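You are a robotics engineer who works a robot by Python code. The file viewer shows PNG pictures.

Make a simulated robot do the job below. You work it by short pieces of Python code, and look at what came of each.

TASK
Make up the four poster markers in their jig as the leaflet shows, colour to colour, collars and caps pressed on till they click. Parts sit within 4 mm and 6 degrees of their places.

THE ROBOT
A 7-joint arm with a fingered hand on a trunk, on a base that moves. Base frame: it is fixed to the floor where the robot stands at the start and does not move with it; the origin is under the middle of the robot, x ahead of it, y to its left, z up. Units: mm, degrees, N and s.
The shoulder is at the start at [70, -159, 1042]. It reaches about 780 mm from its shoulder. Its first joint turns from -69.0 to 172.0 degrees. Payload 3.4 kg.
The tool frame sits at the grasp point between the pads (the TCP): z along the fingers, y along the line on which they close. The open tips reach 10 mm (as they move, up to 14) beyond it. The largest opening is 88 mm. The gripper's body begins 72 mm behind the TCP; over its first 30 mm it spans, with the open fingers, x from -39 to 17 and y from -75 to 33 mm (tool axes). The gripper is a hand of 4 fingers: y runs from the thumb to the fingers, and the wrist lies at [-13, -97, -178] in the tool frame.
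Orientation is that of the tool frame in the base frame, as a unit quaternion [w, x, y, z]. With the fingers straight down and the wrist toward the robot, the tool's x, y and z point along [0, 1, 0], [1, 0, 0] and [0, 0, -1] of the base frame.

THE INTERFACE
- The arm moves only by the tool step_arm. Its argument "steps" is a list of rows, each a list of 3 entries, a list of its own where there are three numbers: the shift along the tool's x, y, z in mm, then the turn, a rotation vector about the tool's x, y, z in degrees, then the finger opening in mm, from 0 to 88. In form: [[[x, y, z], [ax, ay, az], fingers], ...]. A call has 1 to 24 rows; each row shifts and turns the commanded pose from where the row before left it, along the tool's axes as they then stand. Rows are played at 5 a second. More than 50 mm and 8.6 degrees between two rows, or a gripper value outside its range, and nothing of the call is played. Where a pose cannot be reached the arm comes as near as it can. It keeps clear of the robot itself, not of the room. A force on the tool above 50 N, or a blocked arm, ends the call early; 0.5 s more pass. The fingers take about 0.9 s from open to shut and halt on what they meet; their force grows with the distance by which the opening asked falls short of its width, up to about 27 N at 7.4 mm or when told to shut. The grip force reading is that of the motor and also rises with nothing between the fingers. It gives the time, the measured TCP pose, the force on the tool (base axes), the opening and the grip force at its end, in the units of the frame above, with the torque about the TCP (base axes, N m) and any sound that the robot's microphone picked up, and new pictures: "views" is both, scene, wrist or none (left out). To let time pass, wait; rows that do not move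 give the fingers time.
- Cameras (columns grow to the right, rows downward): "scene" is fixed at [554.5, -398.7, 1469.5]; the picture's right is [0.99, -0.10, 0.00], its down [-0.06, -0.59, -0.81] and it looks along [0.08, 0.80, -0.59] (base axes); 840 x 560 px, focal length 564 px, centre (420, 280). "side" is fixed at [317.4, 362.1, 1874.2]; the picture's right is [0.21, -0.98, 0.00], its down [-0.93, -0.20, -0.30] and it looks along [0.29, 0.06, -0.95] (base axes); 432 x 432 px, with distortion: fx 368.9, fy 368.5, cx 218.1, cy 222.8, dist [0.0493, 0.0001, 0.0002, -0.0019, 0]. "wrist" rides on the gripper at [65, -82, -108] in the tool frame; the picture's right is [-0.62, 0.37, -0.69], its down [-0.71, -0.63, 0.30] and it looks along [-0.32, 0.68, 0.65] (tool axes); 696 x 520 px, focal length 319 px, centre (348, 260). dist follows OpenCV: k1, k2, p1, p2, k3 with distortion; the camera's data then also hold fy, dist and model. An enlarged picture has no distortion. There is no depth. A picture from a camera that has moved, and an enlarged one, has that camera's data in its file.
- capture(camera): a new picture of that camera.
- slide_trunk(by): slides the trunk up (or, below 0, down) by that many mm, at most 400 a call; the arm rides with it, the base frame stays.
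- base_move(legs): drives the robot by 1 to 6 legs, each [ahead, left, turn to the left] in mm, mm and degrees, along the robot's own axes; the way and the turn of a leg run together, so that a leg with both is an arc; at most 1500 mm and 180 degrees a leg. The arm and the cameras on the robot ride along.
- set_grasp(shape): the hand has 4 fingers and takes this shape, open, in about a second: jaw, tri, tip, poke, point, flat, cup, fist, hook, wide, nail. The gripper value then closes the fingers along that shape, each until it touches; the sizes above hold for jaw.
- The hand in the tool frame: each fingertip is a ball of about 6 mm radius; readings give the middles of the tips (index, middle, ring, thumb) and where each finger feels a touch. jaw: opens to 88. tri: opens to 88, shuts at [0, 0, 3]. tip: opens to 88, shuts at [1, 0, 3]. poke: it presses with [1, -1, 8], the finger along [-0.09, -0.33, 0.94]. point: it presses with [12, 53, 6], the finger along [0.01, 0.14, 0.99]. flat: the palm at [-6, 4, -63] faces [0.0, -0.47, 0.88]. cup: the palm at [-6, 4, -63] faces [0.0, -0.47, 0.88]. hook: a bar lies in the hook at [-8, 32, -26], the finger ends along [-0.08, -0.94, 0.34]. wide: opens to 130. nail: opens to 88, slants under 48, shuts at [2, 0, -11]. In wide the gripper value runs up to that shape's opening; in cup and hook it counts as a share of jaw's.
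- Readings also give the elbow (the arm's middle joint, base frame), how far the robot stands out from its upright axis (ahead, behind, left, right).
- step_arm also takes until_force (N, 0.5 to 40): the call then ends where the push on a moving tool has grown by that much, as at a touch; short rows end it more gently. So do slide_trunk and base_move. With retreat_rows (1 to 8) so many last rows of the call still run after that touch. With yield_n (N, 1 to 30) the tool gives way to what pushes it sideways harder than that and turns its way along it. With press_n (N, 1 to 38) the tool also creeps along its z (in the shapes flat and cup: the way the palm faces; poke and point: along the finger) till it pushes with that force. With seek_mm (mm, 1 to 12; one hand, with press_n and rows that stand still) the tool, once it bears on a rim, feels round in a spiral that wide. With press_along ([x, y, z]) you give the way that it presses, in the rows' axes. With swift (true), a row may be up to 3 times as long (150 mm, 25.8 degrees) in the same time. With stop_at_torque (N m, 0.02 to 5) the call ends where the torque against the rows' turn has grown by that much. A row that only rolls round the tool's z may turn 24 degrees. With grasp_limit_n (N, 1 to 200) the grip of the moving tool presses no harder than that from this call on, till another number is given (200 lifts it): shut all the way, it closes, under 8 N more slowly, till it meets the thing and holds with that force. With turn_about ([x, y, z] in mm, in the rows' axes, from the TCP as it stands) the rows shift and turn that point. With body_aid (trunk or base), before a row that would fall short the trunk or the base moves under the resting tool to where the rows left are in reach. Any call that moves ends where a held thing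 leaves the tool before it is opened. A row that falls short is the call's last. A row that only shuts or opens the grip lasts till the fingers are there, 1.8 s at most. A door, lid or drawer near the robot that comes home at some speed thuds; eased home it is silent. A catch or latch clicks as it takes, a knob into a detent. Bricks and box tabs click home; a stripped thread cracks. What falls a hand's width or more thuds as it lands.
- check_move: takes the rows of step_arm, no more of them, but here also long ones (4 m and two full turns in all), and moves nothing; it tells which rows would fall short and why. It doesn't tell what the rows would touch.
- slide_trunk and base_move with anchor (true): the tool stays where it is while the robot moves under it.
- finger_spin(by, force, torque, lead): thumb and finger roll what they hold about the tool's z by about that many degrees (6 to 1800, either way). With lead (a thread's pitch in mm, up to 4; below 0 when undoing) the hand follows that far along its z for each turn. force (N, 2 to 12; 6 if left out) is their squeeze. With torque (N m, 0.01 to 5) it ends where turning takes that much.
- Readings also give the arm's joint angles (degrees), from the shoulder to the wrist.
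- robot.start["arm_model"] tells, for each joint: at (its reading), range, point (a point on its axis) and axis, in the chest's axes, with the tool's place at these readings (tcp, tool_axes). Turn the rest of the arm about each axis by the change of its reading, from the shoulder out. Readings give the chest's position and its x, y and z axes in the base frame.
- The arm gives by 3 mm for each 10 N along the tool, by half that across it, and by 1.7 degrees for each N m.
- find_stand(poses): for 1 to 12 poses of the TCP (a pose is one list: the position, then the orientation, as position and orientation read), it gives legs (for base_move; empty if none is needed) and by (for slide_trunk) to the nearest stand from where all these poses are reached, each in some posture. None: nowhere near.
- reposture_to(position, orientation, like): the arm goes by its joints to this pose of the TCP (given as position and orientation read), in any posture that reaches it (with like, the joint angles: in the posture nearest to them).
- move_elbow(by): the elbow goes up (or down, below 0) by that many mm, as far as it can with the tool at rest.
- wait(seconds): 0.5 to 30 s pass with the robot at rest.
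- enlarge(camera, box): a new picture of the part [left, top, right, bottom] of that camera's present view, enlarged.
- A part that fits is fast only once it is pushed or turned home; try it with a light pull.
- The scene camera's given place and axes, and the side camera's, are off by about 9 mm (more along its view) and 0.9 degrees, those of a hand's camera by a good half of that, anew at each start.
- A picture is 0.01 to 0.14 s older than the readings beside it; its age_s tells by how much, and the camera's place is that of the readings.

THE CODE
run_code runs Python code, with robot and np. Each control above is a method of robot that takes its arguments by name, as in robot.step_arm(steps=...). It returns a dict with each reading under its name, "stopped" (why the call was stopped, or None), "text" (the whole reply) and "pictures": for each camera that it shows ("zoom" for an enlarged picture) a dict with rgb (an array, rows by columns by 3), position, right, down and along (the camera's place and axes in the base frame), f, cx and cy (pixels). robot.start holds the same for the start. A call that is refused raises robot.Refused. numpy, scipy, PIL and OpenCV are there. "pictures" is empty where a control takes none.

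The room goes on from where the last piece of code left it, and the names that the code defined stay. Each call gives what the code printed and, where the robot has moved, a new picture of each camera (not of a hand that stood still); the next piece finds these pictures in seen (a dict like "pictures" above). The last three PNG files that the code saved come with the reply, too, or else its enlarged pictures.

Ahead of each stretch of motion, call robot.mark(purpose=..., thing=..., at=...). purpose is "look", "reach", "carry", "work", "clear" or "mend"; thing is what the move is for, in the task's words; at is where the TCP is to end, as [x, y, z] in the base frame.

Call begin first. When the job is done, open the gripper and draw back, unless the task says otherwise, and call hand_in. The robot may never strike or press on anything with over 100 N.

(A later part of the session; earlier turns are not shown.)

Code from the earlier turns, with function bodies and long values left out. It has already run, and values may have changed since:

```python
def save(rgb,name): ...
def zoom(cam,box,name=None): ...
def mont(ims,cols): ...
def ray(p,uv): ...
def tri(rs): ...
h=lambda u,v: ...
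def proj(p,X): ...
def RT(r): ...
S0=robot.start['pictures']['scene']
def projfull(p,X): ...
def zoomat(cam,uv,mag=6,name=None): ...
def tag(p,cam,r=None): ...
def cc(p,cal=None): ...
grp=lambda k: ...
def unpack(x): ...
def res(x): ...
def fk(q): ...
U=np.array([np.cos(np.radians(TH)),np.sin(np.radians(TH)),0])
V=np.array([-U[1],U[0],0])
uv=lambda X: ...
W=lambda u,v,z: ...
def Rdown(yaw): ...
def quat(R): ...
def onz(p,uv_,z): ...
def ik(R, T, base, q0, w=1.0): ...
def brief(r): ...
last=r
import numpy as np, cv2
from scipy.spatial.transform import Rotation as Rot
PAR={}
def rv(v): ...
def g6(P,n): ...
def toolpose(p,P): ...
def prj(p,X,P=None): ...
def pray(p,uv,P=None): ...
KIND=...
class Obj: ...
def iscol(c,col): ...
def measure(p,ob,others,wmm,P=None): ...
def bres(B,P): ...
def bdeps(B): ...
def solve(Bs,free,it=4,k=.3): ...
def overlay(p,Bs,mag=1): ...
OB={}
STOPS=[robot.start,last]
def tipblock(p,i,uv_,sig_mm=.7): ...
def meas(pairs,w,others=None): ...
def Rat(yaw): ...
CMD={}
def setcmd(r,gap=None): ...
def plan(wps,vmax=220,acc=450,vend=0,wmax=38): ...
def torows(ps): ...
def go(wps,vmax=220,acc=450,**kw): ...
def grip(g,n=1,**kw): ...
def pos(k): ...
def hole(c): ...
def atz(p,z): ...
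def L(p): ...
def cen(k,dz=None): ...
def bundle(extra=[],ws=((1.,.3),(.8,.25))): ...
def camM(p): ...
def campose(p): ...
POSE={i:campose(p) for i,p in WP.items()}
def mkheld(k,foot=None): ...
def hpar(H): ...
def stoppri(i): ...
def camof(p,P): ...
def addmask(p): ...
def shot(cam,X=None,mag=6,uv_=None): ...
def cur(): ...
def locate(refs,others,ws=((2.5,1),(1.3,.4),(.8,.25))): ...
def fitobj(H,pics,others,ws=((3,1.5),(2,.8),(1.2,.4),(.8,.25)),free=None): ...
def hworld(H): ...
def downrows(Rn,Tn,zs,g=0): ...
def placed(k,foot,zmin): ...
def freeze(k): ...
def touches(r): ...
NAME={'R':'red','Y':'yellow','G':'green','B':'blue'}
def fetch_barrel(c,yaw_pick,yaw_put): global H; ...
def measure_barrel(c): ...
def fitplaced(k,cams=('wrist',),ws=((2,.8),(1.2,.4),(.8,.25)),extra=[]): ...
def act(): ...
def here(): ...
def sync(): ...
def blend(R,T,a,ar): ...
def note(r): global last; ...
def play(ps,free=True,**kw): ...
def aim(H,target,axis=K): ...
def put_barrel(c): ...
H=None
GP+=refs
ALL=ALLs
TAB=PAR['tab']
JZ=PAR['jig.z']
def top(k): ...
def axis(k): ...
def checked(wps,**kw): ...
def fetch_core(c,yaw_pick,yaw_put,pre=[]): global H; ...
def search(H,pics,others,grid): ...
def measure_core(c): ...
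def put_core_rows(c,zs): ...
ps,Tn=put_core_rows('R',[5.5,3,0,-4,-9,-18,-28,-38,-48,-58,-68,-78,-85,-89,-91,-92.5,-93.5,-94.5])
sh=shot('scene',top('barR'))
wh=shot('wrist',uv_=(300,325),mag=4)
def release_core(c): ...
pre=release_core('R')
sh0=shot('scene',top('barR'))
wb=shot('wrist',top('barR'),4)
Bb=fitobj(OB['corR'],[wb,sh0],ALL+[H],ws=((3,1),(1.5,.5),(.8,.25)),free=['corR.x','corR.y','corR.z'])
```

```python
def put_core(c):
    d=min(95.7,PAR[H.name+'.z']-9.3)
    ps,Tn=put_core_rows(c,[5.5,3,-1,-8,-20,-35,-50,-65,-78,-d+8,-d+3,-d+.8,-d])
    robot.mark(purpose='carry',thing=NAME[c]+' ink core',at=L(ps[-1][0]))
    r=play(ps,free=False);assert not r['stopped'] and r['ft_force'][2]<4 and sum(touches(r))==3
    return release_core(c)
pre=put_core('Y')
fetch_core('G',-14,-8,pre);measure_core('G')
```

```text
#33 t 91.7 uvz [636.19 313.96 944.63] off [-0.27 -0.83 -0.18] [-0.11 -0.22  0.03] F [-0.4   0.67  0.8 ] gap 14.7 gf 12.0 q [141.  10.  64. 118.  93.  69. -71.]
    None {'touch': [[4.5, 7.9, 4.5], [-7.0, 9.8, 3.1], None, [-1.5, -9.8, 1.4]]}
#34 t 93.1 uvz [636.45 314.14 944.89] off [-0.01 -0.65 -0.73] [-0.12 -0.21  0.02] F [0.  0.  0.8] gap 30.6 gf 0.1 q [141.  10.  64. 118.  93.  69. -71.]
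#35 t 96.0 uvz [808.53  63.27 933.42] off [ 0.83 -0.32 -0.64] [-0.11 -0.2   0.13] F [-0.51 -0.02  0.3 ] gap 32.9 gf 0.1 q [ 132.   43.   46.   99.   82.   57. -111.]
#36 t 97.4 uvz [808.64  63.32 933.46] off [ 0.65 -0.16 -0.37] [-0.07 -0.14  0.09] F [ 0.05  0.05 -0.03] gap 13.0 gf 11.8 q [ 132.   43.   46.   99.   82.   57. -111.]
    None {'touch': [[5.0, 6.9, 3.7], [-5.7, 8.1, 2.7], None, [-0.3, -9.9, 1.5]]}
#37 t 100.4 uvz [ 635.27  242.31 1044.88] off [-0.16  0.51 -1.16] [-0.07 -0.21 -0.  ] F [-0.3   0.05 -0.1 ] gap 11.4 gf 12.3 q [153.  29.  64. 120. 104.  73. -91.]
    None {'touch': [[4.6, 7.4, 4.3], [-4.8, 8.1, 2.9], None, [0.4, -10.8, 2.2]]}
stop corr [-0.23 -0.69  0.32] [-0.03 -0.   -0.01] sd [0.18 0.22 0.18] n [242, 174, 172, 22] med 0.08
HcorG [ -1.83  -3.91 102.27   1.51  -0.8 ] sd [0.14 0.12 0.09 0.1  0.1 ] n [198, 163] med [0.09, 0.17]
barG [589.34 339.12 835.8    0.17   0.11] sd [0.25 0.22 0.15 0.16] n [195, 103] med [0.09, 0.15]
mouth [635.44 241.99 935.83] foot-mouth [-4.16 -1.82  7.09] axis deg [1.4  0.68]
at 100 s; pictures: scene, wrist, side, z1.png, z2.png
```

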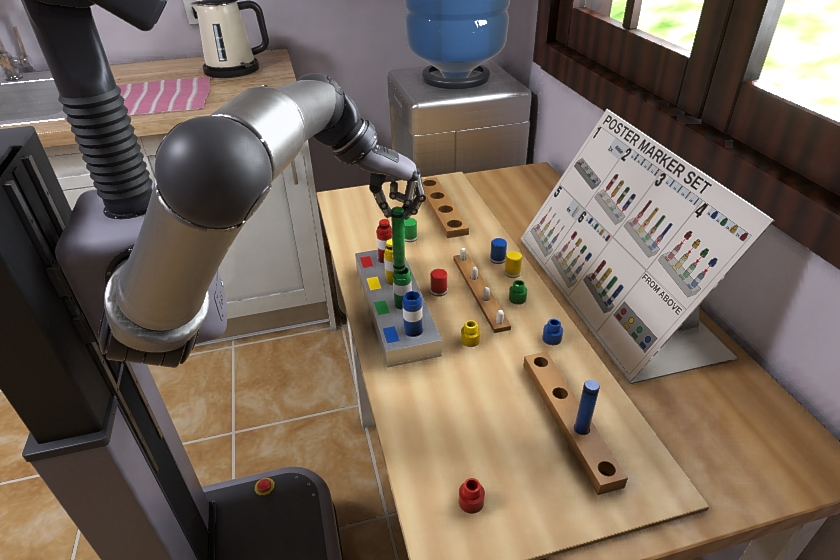

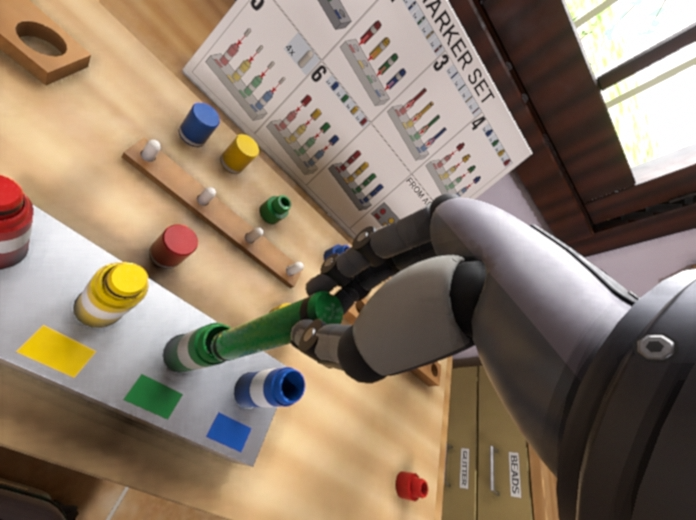

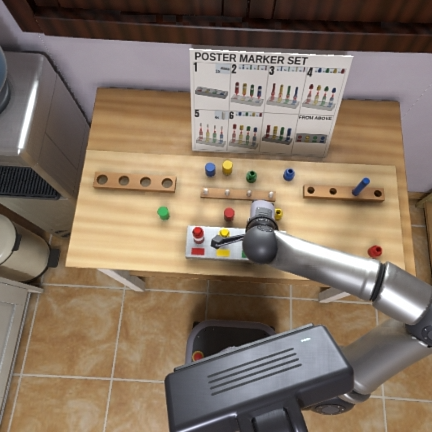

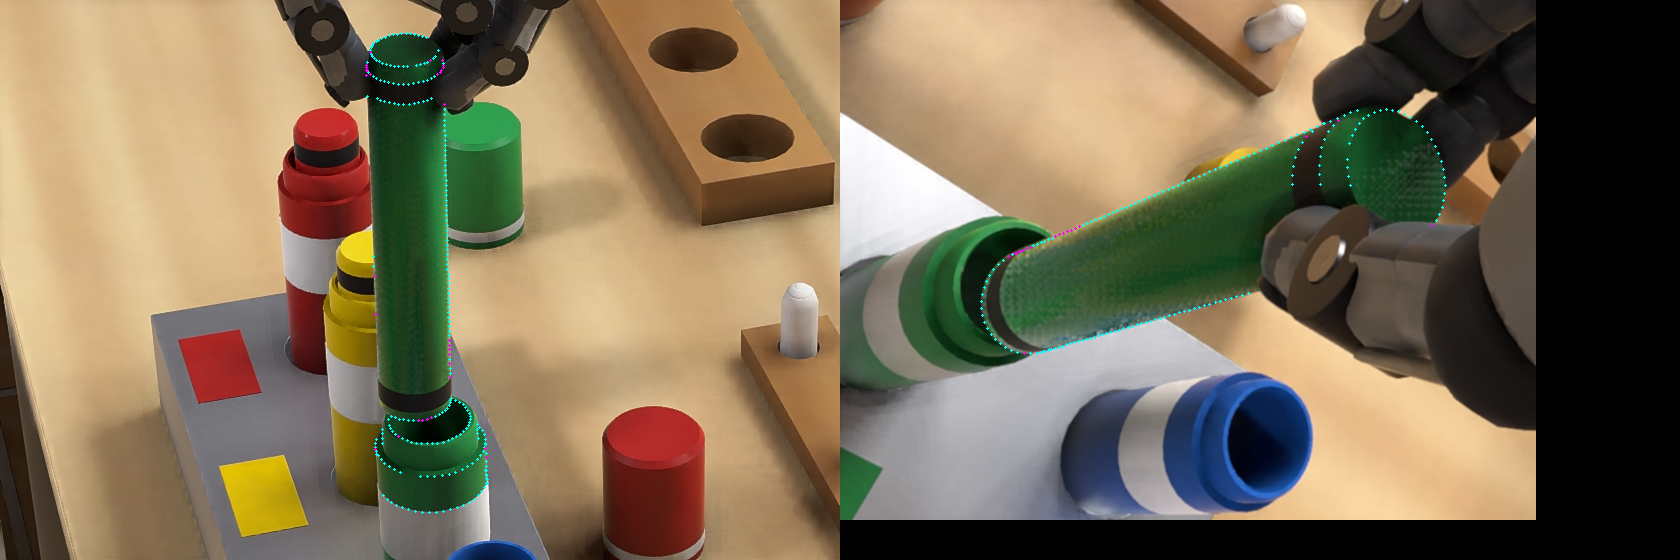

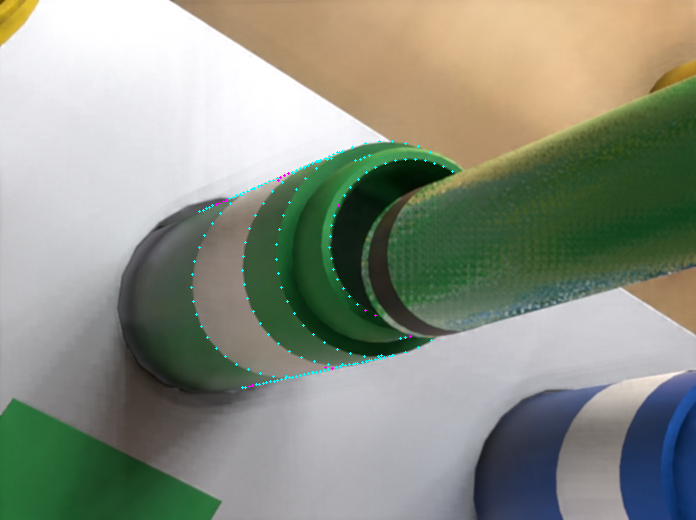

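```python
pre=put_core('G')
fetch_core('B',-26,-8,pre);measure_core('B')
```

```text
#38 t 103.1 uvz [636.61 242.48 945.73] off [-0.43 -0.06  0.08] [-0.26  0.12 -0.06] F [ 0.53  0.12 -1.1 ] gap 11.5 gf 11.5 q [146.  25.  56. 130.  88.  64. -73.]
    None {'touch': [[5.3, 7.2, 4.4], [-6.0, 8.0, 2.8], None, [-0.4, -9.7, 2.5]]}
#39 t 104.4 uvz [636.07 242.19 946.12] off [-0.97 -0.36 -0.32] [-0.23  0.19 -0.07] F [-0.6  0.7  0.5] gap 30.0 gf 0.1 q [146.  25.  56. 130.  88.  64. -73.]
#40 t 107.6 uvz [807.18 -66.9  934.77] off [-0.7  -0.58  0.72] [ 0.    0.03 -0.05] F [0.23 0.17 0.5 ] gap 33.6 gf 0.1 q [ 138.   53.   37.   92.   83.   57. -117.]
#41 t 109.0 uvz [807.29 -66.85 934.91] off [-0.34 -0.33  0.6 ] [ 0.01  0.02 -0.03] F [0.04 0.13 0.42] gap 12.6 gf 8.8 q [ 138.   53.   37.   92.   83.   57. -117.]
    None {'touch': [[4.9, 6.4, 3.8], [-5.3, 7.0, 2.6], None, [1.2, -10.4, 1.3]]}
#42 t 112.6 uvz [ 634.11  174.27 1046.77] off [-1.45  0.55 -0.72] [-0.2   0.45 -0.1 ] F [ 0.11  0.08 -0.8 ] gap 10.2 gf 11.5 q [153.  44.  63. 125. 100.  78. -98.]
    None {'touch': [[6.1, 7.3, 2.7], [-4.9, 7.2, 4.2], None, [0.0, -10.4, 2.6]]}
stop corr [-0.11 -0.25 -0.01] [-0.05 -0.    0.03] sd [0.19 0.17 0.19] n [174, 173, 172, 198] med 0.07
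HcorB [  3.59  -1.19 104.48  -0.31   1.73] sd [0.14 0.13 0.09 0.1  0.1 ] n [199, 176] med [0.06, 0.07]
barB [600.45 271.07 835.8   -0.26  -0.11] sd [0.25 0.22 0.15 0.16] n [201, 120] med [0.14, 0.09]
mouth [635.47 173.85 935.83] foot-mouth [-2.97  3.45  6.45] axis deg [-0.11 -1.43]
at 113 s; pictures: scene, wrist, side, z1.png, z2.png
```

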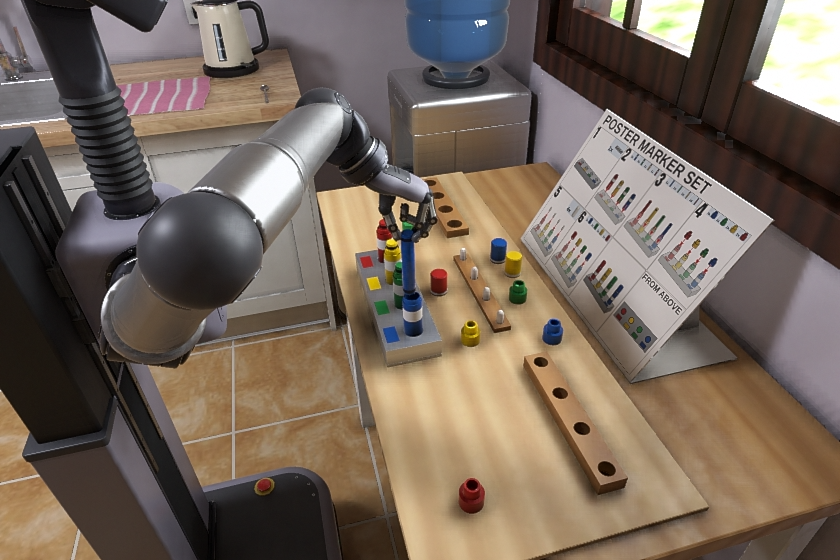

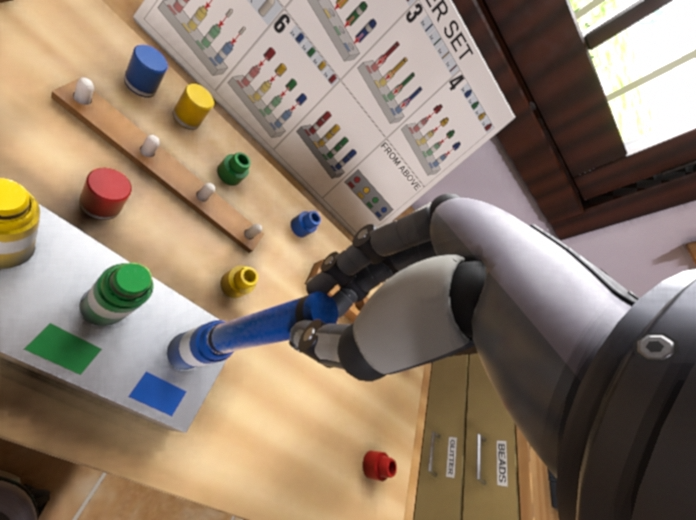

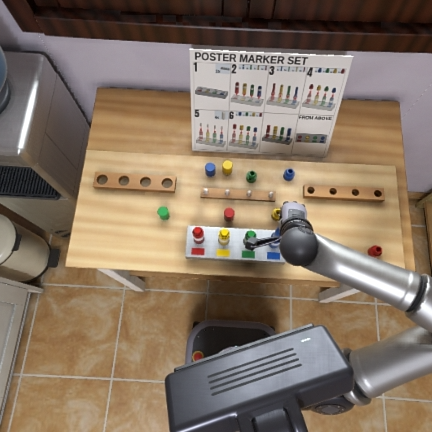

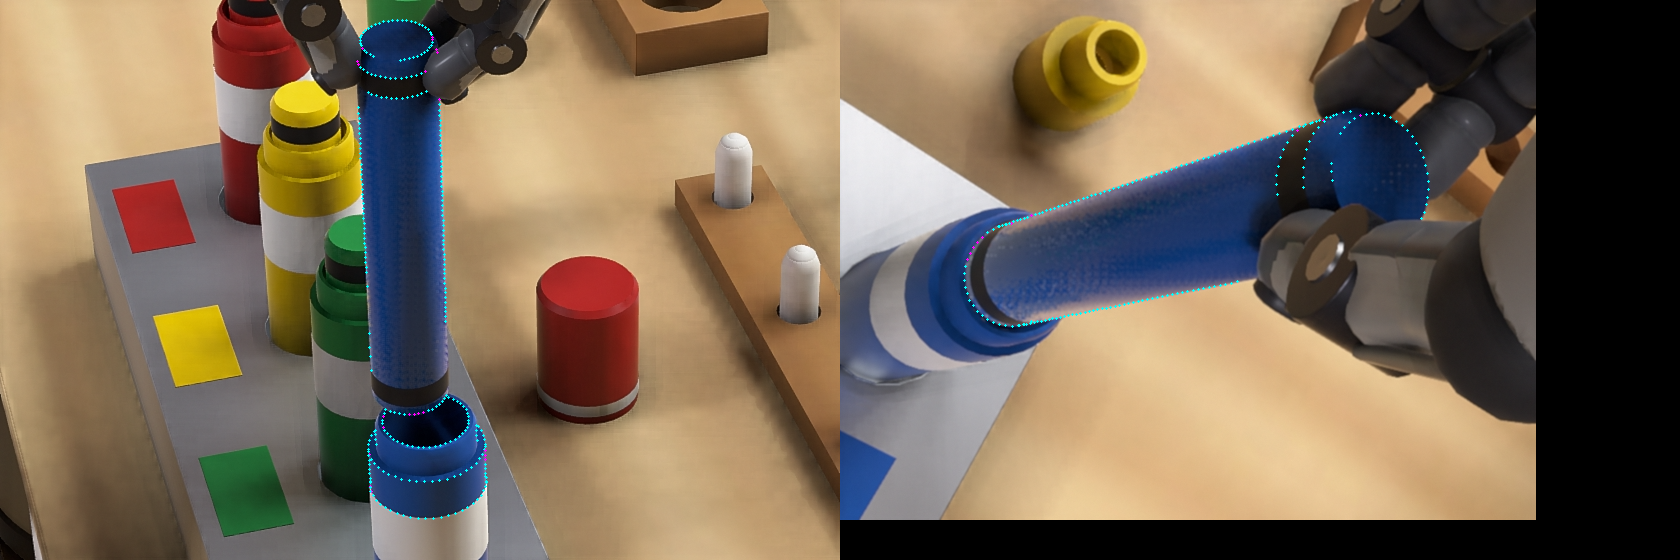

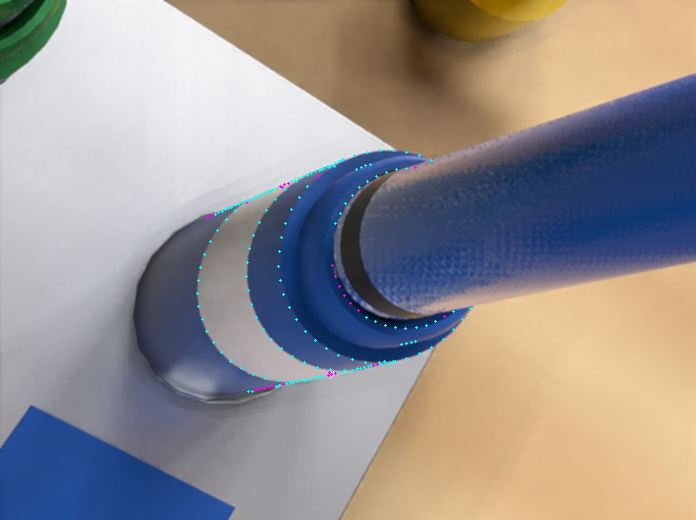

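```python
pre=put_core('B')
def fetch_collar(c,yaw_pick,yaw_put,pre=[],via=[]):
    global H
    k='col'+c;g=pos(k)+[0,0,31]+Rat(yaw_pick)@[.3,0,0]
    robot.mark(purpose='reach',thing=NAME[c]+' collar',at=L(g))
    checked(pre+via+[dict(p=atz(g,CRZ),r=40,R=Rat(yaw_pick),g=42),dict(p=atz(g,882)),dict(p=g,g=38,v=80)])
    r=grip(0,grasp_limit_n=18);assert sum(touches(r))==3,'touch'
    z=POSE[cur()][1][2]-TAB
    H=mkheld(k,foot=[-.3,0,z]);freeze(k)
    T=CMD['T'];tg=atz(top('bar'+c),948+5+z)+Rat(yaw_put)@[.3,1,0]
    robot.mark(purpose='carry',thing=NAME[c]+' collar',at=L(atz(tg,928+z)))
    checked([dict(p=T+[0,0,12],v=70),dict(p=atz(T,z+970),r=45),dict(p=atz(tg,z+970),r=14,R=Rat(yaw_put)),dict(p=tg)])
def search2(H,pics,others,grid):
    best=None;n=H.name
    for dx in grid:
        for dy in grid:
            PAR[n+'.x'],PAR[n+'.y']=dx,dy
            Bs=meas([(p,H) for p in pics],1.2,others);s=sum((b['w']*np.exp(-(bres(b,PAR)/.6)**2)).sum() for b in Bs)
            if best is None or s>best[0]: best=(s,dx,dy)
    PAR[n+'.x'],PAR[n+'.y']=best[1:]
def measure_on(c,tk,wuv=(305,320)):
    """held part over the part tk of marker c"""
    wj=shot('wrist',hole(c),mag=2);wh=shot('wrist',uv_=wuv,mag=5);sh=shot('scene',top(tk)+[0,0,10])
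    refs=[(wj,OB['jig'])]+[(shot('wrist',cen(k),5),OB[k]) for k in('capG','capB','capR','capY','n1') if OB[k] in ALL and OB[k].zname=='tab']
    Bs=locate(refs,ALL+[H]);GP.extend(refs)
    search2(H,[wh,sh],ALL,np.arange(-3,3.1,1.));Bh=fitobj(H,[wh,sh],ALL,ws=((2,.8),(1.2,.4),(.8,.25)))
    b='bar'+c;wb=shot('wrist',top(b)-[0,0,15],4);Bb=fitobj(OB[b],[wb,sh],ALL+[H],ws=((1.5,.5),(.8,.25)),free=[b+a for a in('.x','.y','.tx','.ty')])
    if tk!=b:
        Rb,tb=OB[b].pose(PAR);f=tb+Rb[:,2]*92;PAR[tk+'.x'],PAR[tk+'.y']=f[:2];PAR[tk+'.tx'],PAR[tk+'.ty']=PAR[b+'.tx'],PAR[b+'.ty']
        Bb+=fitobj(OB[tk],[wb,sh],ALL+[H],ws=((1.5,.5),(.8,.25)),free=[tk+a for a in('.x','.y','.z')])
    R,t=hworld(H);print('top',uv(top(tk)),'foot-top',uv(t-top(tk)),'axis deg',np.degrees(uv(R[:,2]))[:2],'target axis',np.degrees(uv(axis(b)))[:2])
    save(mont([overlay(sh,Bh+Bb),overlay(wh,Bh)],2),'z1.png');save(overlay(wb,Bb),'z2.png')
CRZ=975
fetch_collar('R',-40,-8,pre);measure_on('R','barR')
```

```text
#43 t 115.6 uvz [639.17 171.98 946.16] off [ 0.97 -1.13  0.49] [ 0.02  0.19 -0.06] F [-0.08  0.11  0.4 ] gap 10.5 gf 12.1 q [145.  41.  54. 135.  83.  70. -84.]
    None {'touch': [[5.9, 7.9, 2.6], [-5.2, 6.8, 4.3], None, [0.4, -9.9, 1.6]]}
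#44 t 116.9 uvz [638.96 172.99 946.72] off [ 0.76 -0.13  0.25] [-0.01  0.21 -0.05] F [ 0.89 -0.14  0.2 ] gap 29.9 gf 0.1 q [145.  41.  54. 135.  84.  70. -84.]
#45 t 119.9 uvz [ 635.2  -115.76  862.13] off [ 0.42 -0.06  0.89] [0.12 0.09 0.3 ] F [0.05 0.3  0.  ] gap 36.8 gf 0.1 q [ 144.  102.   41.  130.   50.   87. -110.]
#46 t 121.9 uvz [ 635.31 -115.78  862.43] off [ 0.38 -0.05  0.88] [0.09 0.06 0.21] F [ 0.01 -0.03  0.09] gap 0.3 gf 18.3 q [ 144.  102.   41.  130.   50.   87. -110.]
Traceback (most recent call last):
  File "code32", line 35, in <module>
    fetch_collar('R',-40,-8,pre);measure_on('R','barR')
    ~~~~~~~~~~~~^^^^^^^^^^^^^^^^
  File "code32", line 8, in fetch_collar
    r=grip(0,grasp_limit_n=18);assert sum(touches(r))==3,'touch'
                                      ^^^^^^^^^^^^^^^^^^
AssertionError: touch
at 122 s; pictures: scene, wrist, side
```

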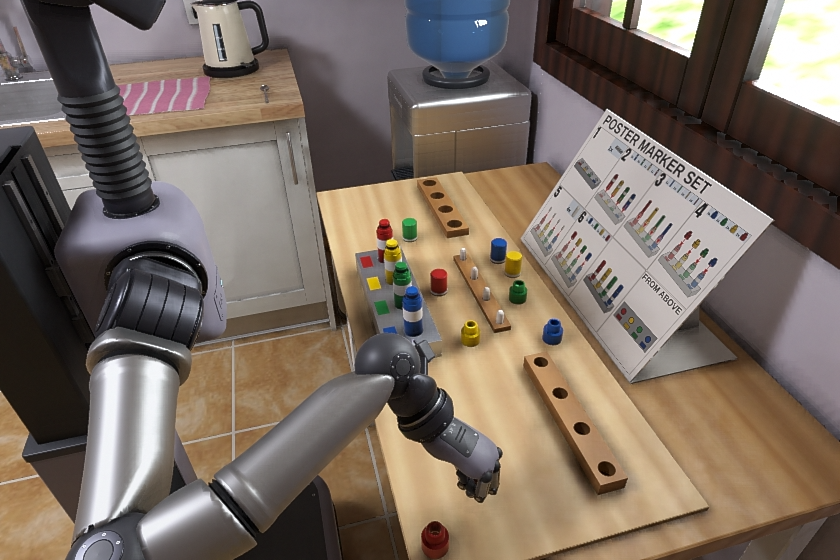

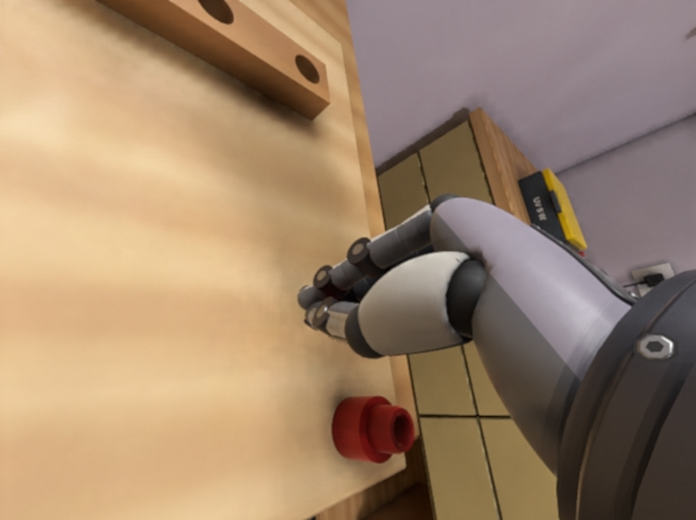

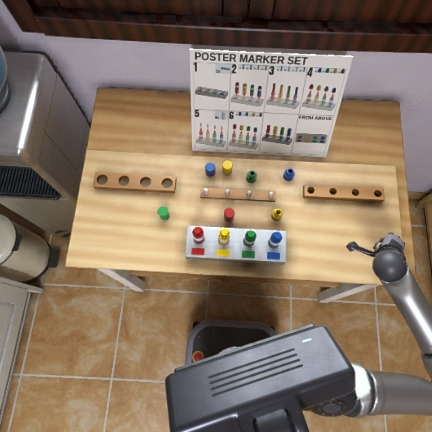

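```python
print(last['text'])
def onzP(p,uv_,z):
    o,d=pray(p,uv_);return o+d*(z-o[2])/d[2]
X=onzP(S0,(435,529),TAB+36);print(uv(X))
freeze('colR');ALL.append(OB['colR']);PAR['colR.x'],PAR['colR.y']=X[:2];H=None
sh=shot('scene',X-[0,0,15]);wh=shot('wrist',X-[0,0,18],4)
Bh=fitobj(OB['colR'],[sh,wh],ALL,ws=((5,2.5),(3,1.5),(2,.8),(1.2,.4),(.8,.25)),free=['colR.x','colR.y']);print(uv(pos('colR')))
R,T=act();print('in tool',R.T@(pos('colR')-T))
print('board edge',[uv(onzP(S0,a,TAB)) for a in[(411,556),(400,500),(538,556)]])
save(mont([overlay(sh,Bh),overlay(wh,Bh)],2),'z1.png')
s2=shot('scene',T,5);w2=shot('wrist',uv_=(335,300),mag=4);save(mont([s2['rgb'],w2['rgb']],2),'z2.png')
print(STOPS[45]['fingertips'],STOPS[41]['fingertips'],STOPS[42]['fingertips'],STOPS[19]['fingertips'],STOPS[20]['fingertips'])
```

```text
time: 121.9
position: [646.3, -14.8, 861.8]
orientation: [-0.001, 0.869, 0.495, -0.001]
ft_force: [-0.3, 0.0, 0.2]
mean force: [0.01, -0.03, 0.09]
wrist_torque: [0.02, -0.01, 0.01]
finger_gap: 0.3
gripper_force: 18.3
shape: tri
fingertips: [[7.7, 0.9, 4.1], [-7.6, 1.1, 2.2], [-20.5, -4.9, -48.5], [-0.5, -1.9, 1.0]]
joint angles: [143.5, 102.5, 41.0, 130.1, 49.8, 86.7, -110.3]
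elbow: [314.9, -139.4, 997.3]
joints allow a turn about the tool's z of: [300.0, -40.0]
trunk travel left (down, up): [-664.0, 176.0]
robot x, y, heading: [188.9, 282.1, 9.2]
stands out: [441.0, 256.0, 252.0, 507.0]
chest position: [188.9, 275.7, 1042.2]
chest axes: [[0.9873, 0.1591, 0.0], [-0.1591, 0.9873, 0.0017], [0.0002, -0.0017, 1.0]]
[ 575.99 -157.12  866.24]
colR [593.64 -65.05   0.     0.     0.  ] sd [0.05 0.09] n [160, 191] med [0.19, 0.16]
[ 576.05 -157.51  830.24]
in tool [-69.99 -18.85  32.18]
board edge [array([ 545.72, -161.56,  830.24]), array([549.75, -89.41, 830.24]), array([ 685.84, -200.61,  830.24])]
[[7.8, 23.4, 3.3], [-7.1, 24.2, 2.5], [-20.9, -5.8, -47.0], [-0.8, -24.2, 1.8]] [[8.4, 10.1, 2.7], [-7.3, 9.5, 2.8], [-20.8, -5.9, -47.3], [-0.4, -14.8, 2.4]] [[6.6, 10.2, 3.3], [-7.3, 9.8, 3.6], [-21.3, -4.3, -54.1], [-0.3, -13.5, 3.3]] [[8.0, 16.2, 3.4], [-8.5, 17.0, 2.6], [-20.6, -5.2, -49.0], [-0.1, -18.0, 3.0]] [[7.4, 16.5, 2.9], [-8.5, 17.0, 2.6], [-21.0, -4.0, -55.2], [-0.1, -18.0, 3.0]]
at 122 s; pictures: z1.png, z2.png
```

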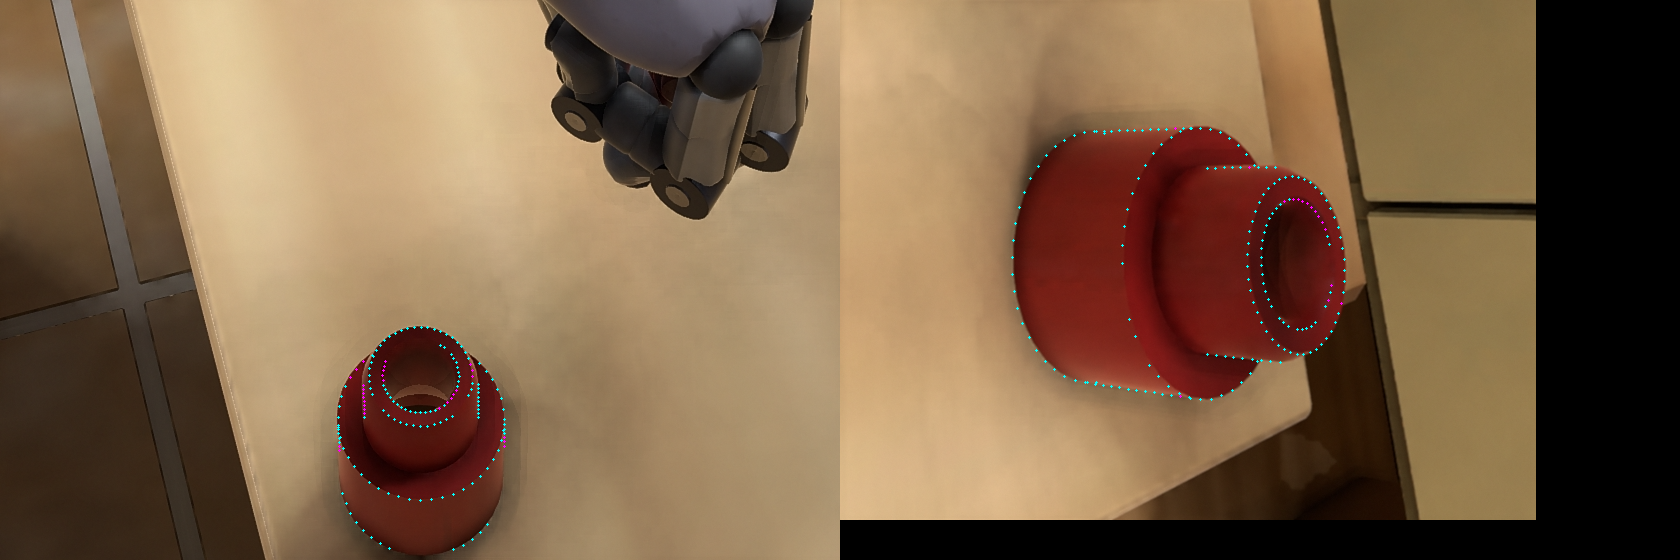

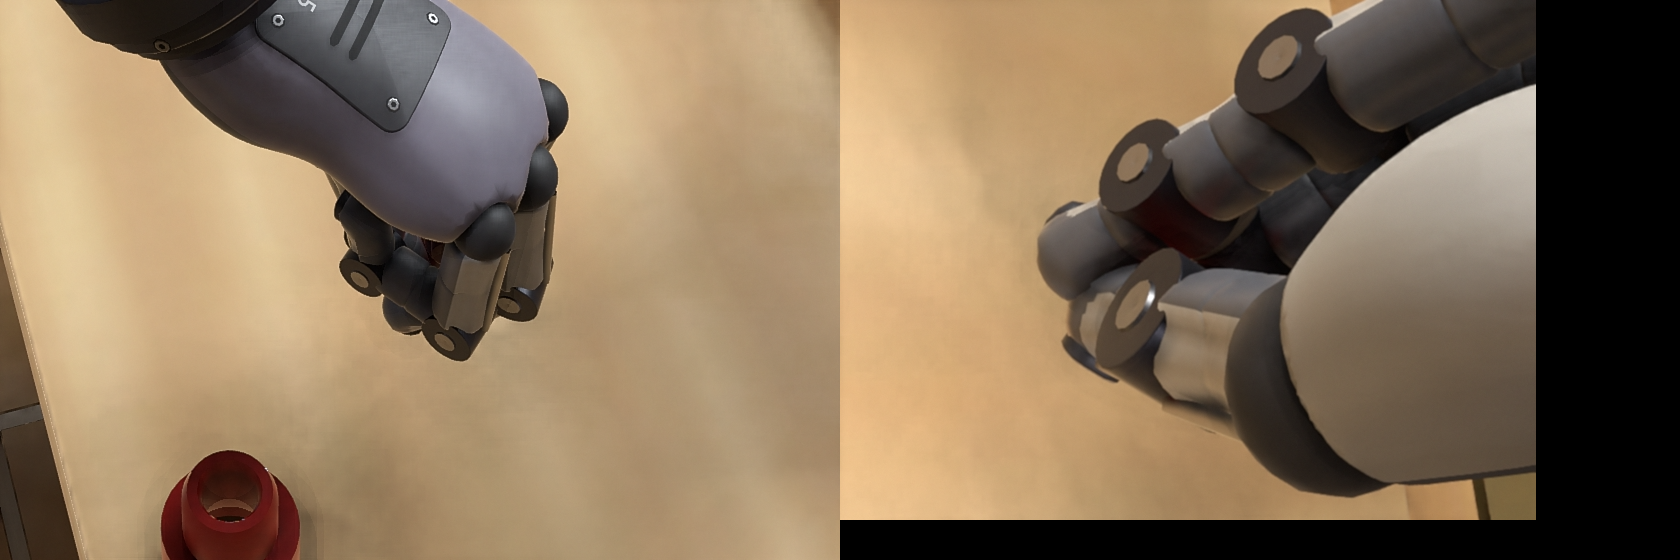

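```python
PICS={}
def sync():
    p=robot.capture(camera='wrist')['pictures']['wrist'];i=cur();PICS[i]=p;Rc,Tc=campose(p);Rr,Tr=RT(STOPS[i])
    POSE[i]=(Rot.from_matrix([Rc,Rr]).mean().as_matrix(),(Tc+Tr)/2);return POSE[i]
g=pos('colR')+[0,0,16]+Rat(-45)@[.2,0,0]
robot.mark(purpose='mend',thing='red collar',at=L(g))
checked([dict(p=atz(CMD['T'],895),r=20,g=30),dict(p=atz(g,895),r=14,R=Rat(-45),g=50),dict(p=atz(g,868)),dict(p=g,g=44,v=70)],vmax=150)
def relcheck(k,zoomto=(318,322)):
    """where the standing part k is in the tool frame, from the hand camera alone"""
    R,T=act();Hh=mkheld(k);wh=shot('wrist',cen(k),4.5);oth=[o for o in ALL if o.name!=k]
    Bh=fitobj(Hh,[wh],oth,ws=((3,1.5),(2,.8),(1.2,.4),(.8,.25)),free=hpar(Hh)[:3]);return Hh,wh,Bh
Hh,wh,Bh=relcheck('colR');print(last['fingertips'])
sh=shot('scene',cen('colR'));save(mont([sh['rgb'],overlay(wh,Bh)],2),'z1.png')
```

```text
#47 t 123.8 uvz [ 576.73 -157.    846.41] off [0.54 0.37 0.17] [ 0.01 -0.23 -0.07] F [-0.87 -0.37 -0.3 ] gap 44.1 gf 0.0 q [ 137.  121.   52.  135.   43.   90. -121.]
HcolR [-0.25 -1.26 15.85  0.    0.  ] sd [0.26 0.44 0.54] n [134] med [0.07]
[[6.2, 28.1, 4.3], [-7.3, 28.0, 3.2], [-20.5, -5.9, -47.1], [0.0, -29.2, 2.7]]
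at 124 s; pictures: scene, wrist, side, z1.png
```

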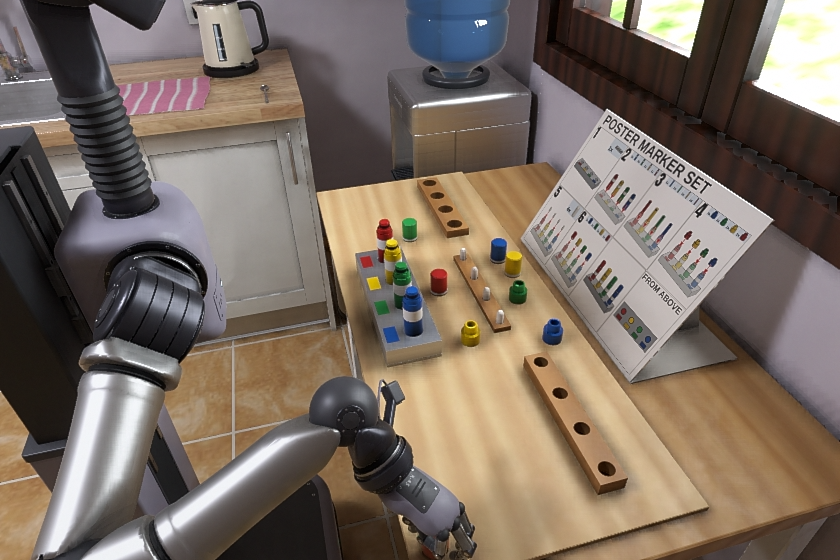

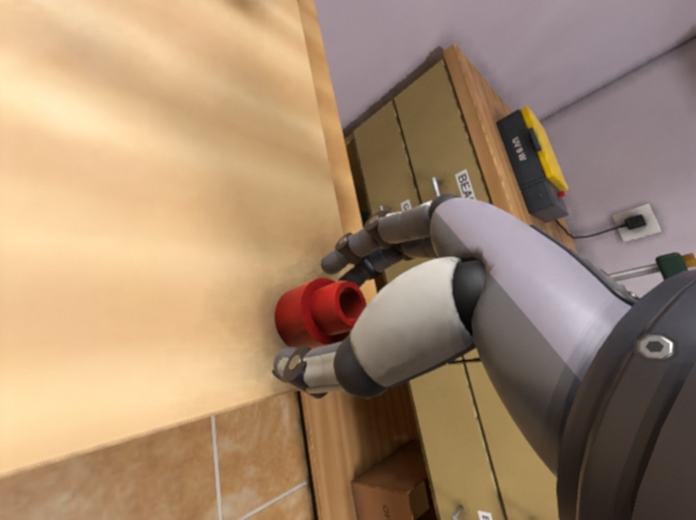

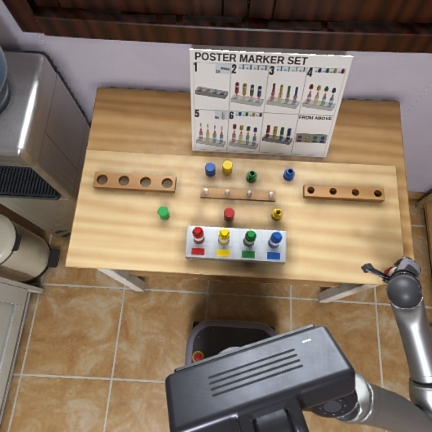

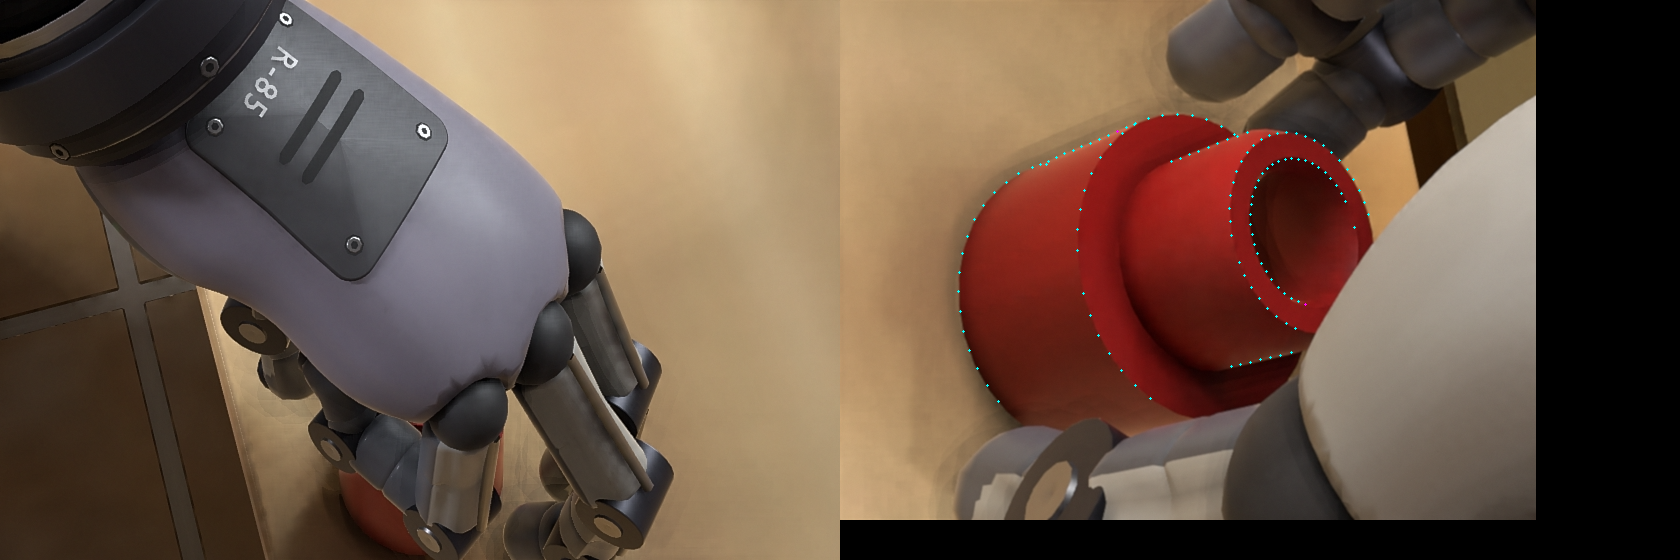

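```python
r=grip(18,grasp_limit_n=6);print(r['fingertips'])
Hh,wh,Bh=relcheck('colR');Bh=fitobj(Hh,[wh],[],ws=((1.2,.4),(.8,.25)));save(overlay(wh,Bh),'z1.png')
```

```text
#48 t 125.0 uvz [ 576.76 -156.82  846.28] off [ 0.38  0.43 -0.03] [ 0.01 -0.11 -0.04] F [-0.25 -0.08 -0.21] gap 25.6 gf 6.5 q [ 137.  121.   52.  135.   43.   90. -121.]
    None {'touch': [[6.7, 13.6, 2.6], [-4.6, 14.7, 3.1], None, [1.7, -14.4, 1.9]]}
[[7.2, 18.4, 3.0], [-6.7, 18.5, 2.9], [-21.2, -6.3, -51.5], [0.2, -20.1, 2.1]]
HcolR [ 0.38 -0.88 14.8   0.    0.  ] sd [0.29 0.52 0.61] n [133] med [0.1]
HcolR [ 0.31 -1.33 14.66  0.68 -0.38] sd [0.28 0.57 0.7  0.53 0.45] n [131] med [0.07]
at 125 s; pictures: scene, wrist, side, z1.png
```

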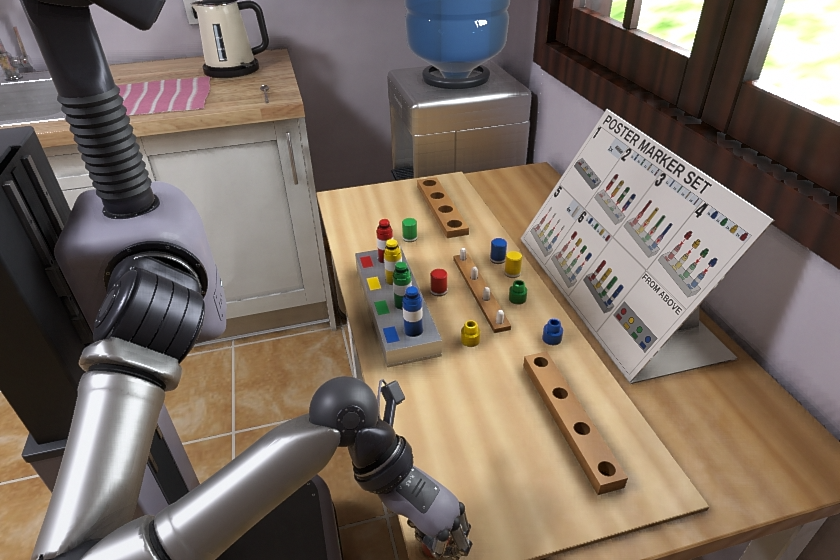

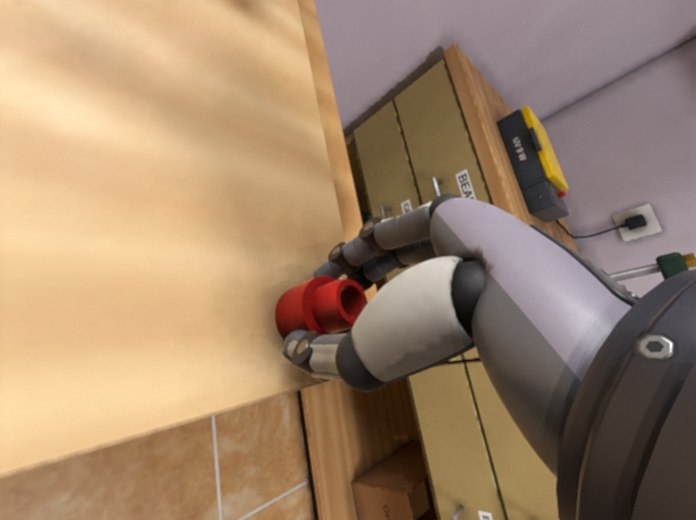

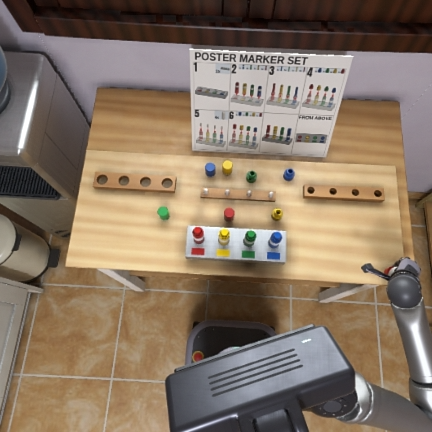

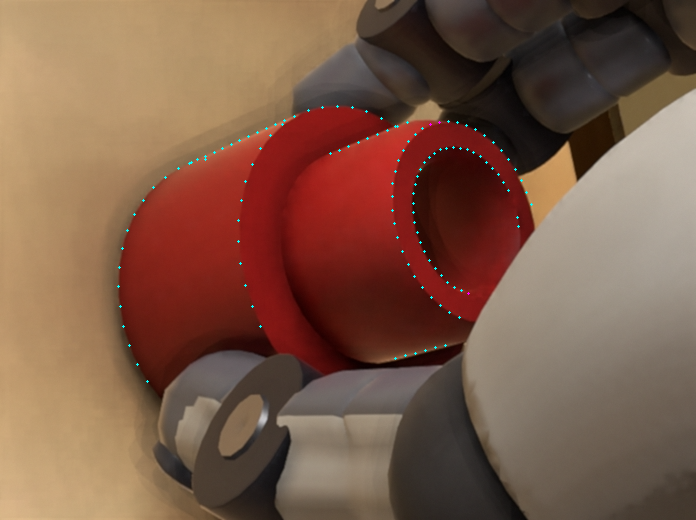

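```python
def carry_collar(c,yaw_put,lean=np.zeros(3)):
    global H
    k='col'+c;z=POSE[cur()][1][2]-TAB-.5
    H=mkheld(k,foot=[0,-1,z]);freeze(k)
    T=CMD['T'];tg=atz(top('bar'+c),948+5+z)+Rat(yaw_put)@[0,1.3,0]
    robot.mark(purpose='carry',thing=NAME[c]+' collar',at=L(atz(tg,928+z)))
    return checked([dict(p=T+[0,0,12],v=70),dict(p=atz(T+lean,z+972),r=45),dict(p=atz(tg,z+972),r=14,R=Rat(yaw_put)),dict(p=tg)])
carry_collar('R',-8,lean=40*U+60*V);measure_on('R','barR')
```

```text
#49 t 129.8 uvz [638.33 381.2  967.9 ] off [ 0.95 -0.86 -0.63] [-0.02  0.15  0.1 ] F [-0.36 -0.35 -0.1 ] gap 24.2 gf 6.5 q [131.   3.  76. 105.  92.  80. -73.]
    None {'touch': [[6.5, 14.0, 2.7], [-5.6, 15.1, 3.4], None, [-0.2, -14.4, 2.9]]}
stop corr [-0.23 -0.24 -0.28] [ 0.06 -0.03 -0.01] sd [0.07 0.12 0.13] n [194, 172, 173, 172, 29] med 0.07
HcolR [ 0.04 -0.62 15.26  0.37 -0.1 ] sd [0.17 0.14 0.11 0.31 0.35] n [123, 125] med [0.08, 0.11]
barR [568.02 477.83 835.8    0.06   0.26] sd [0.23 0.21 0.14 0.15] n [182, 136] med [0.08, 0.16]
top [636.47 382.48 935.83] foot-top [ 1.   -1.38 16.53] axis deg [0.49 0.01] target axis [ 0.24 -0.09]
at 130 s; pictures: scene, wrist, side, z1.png, z2.png
```

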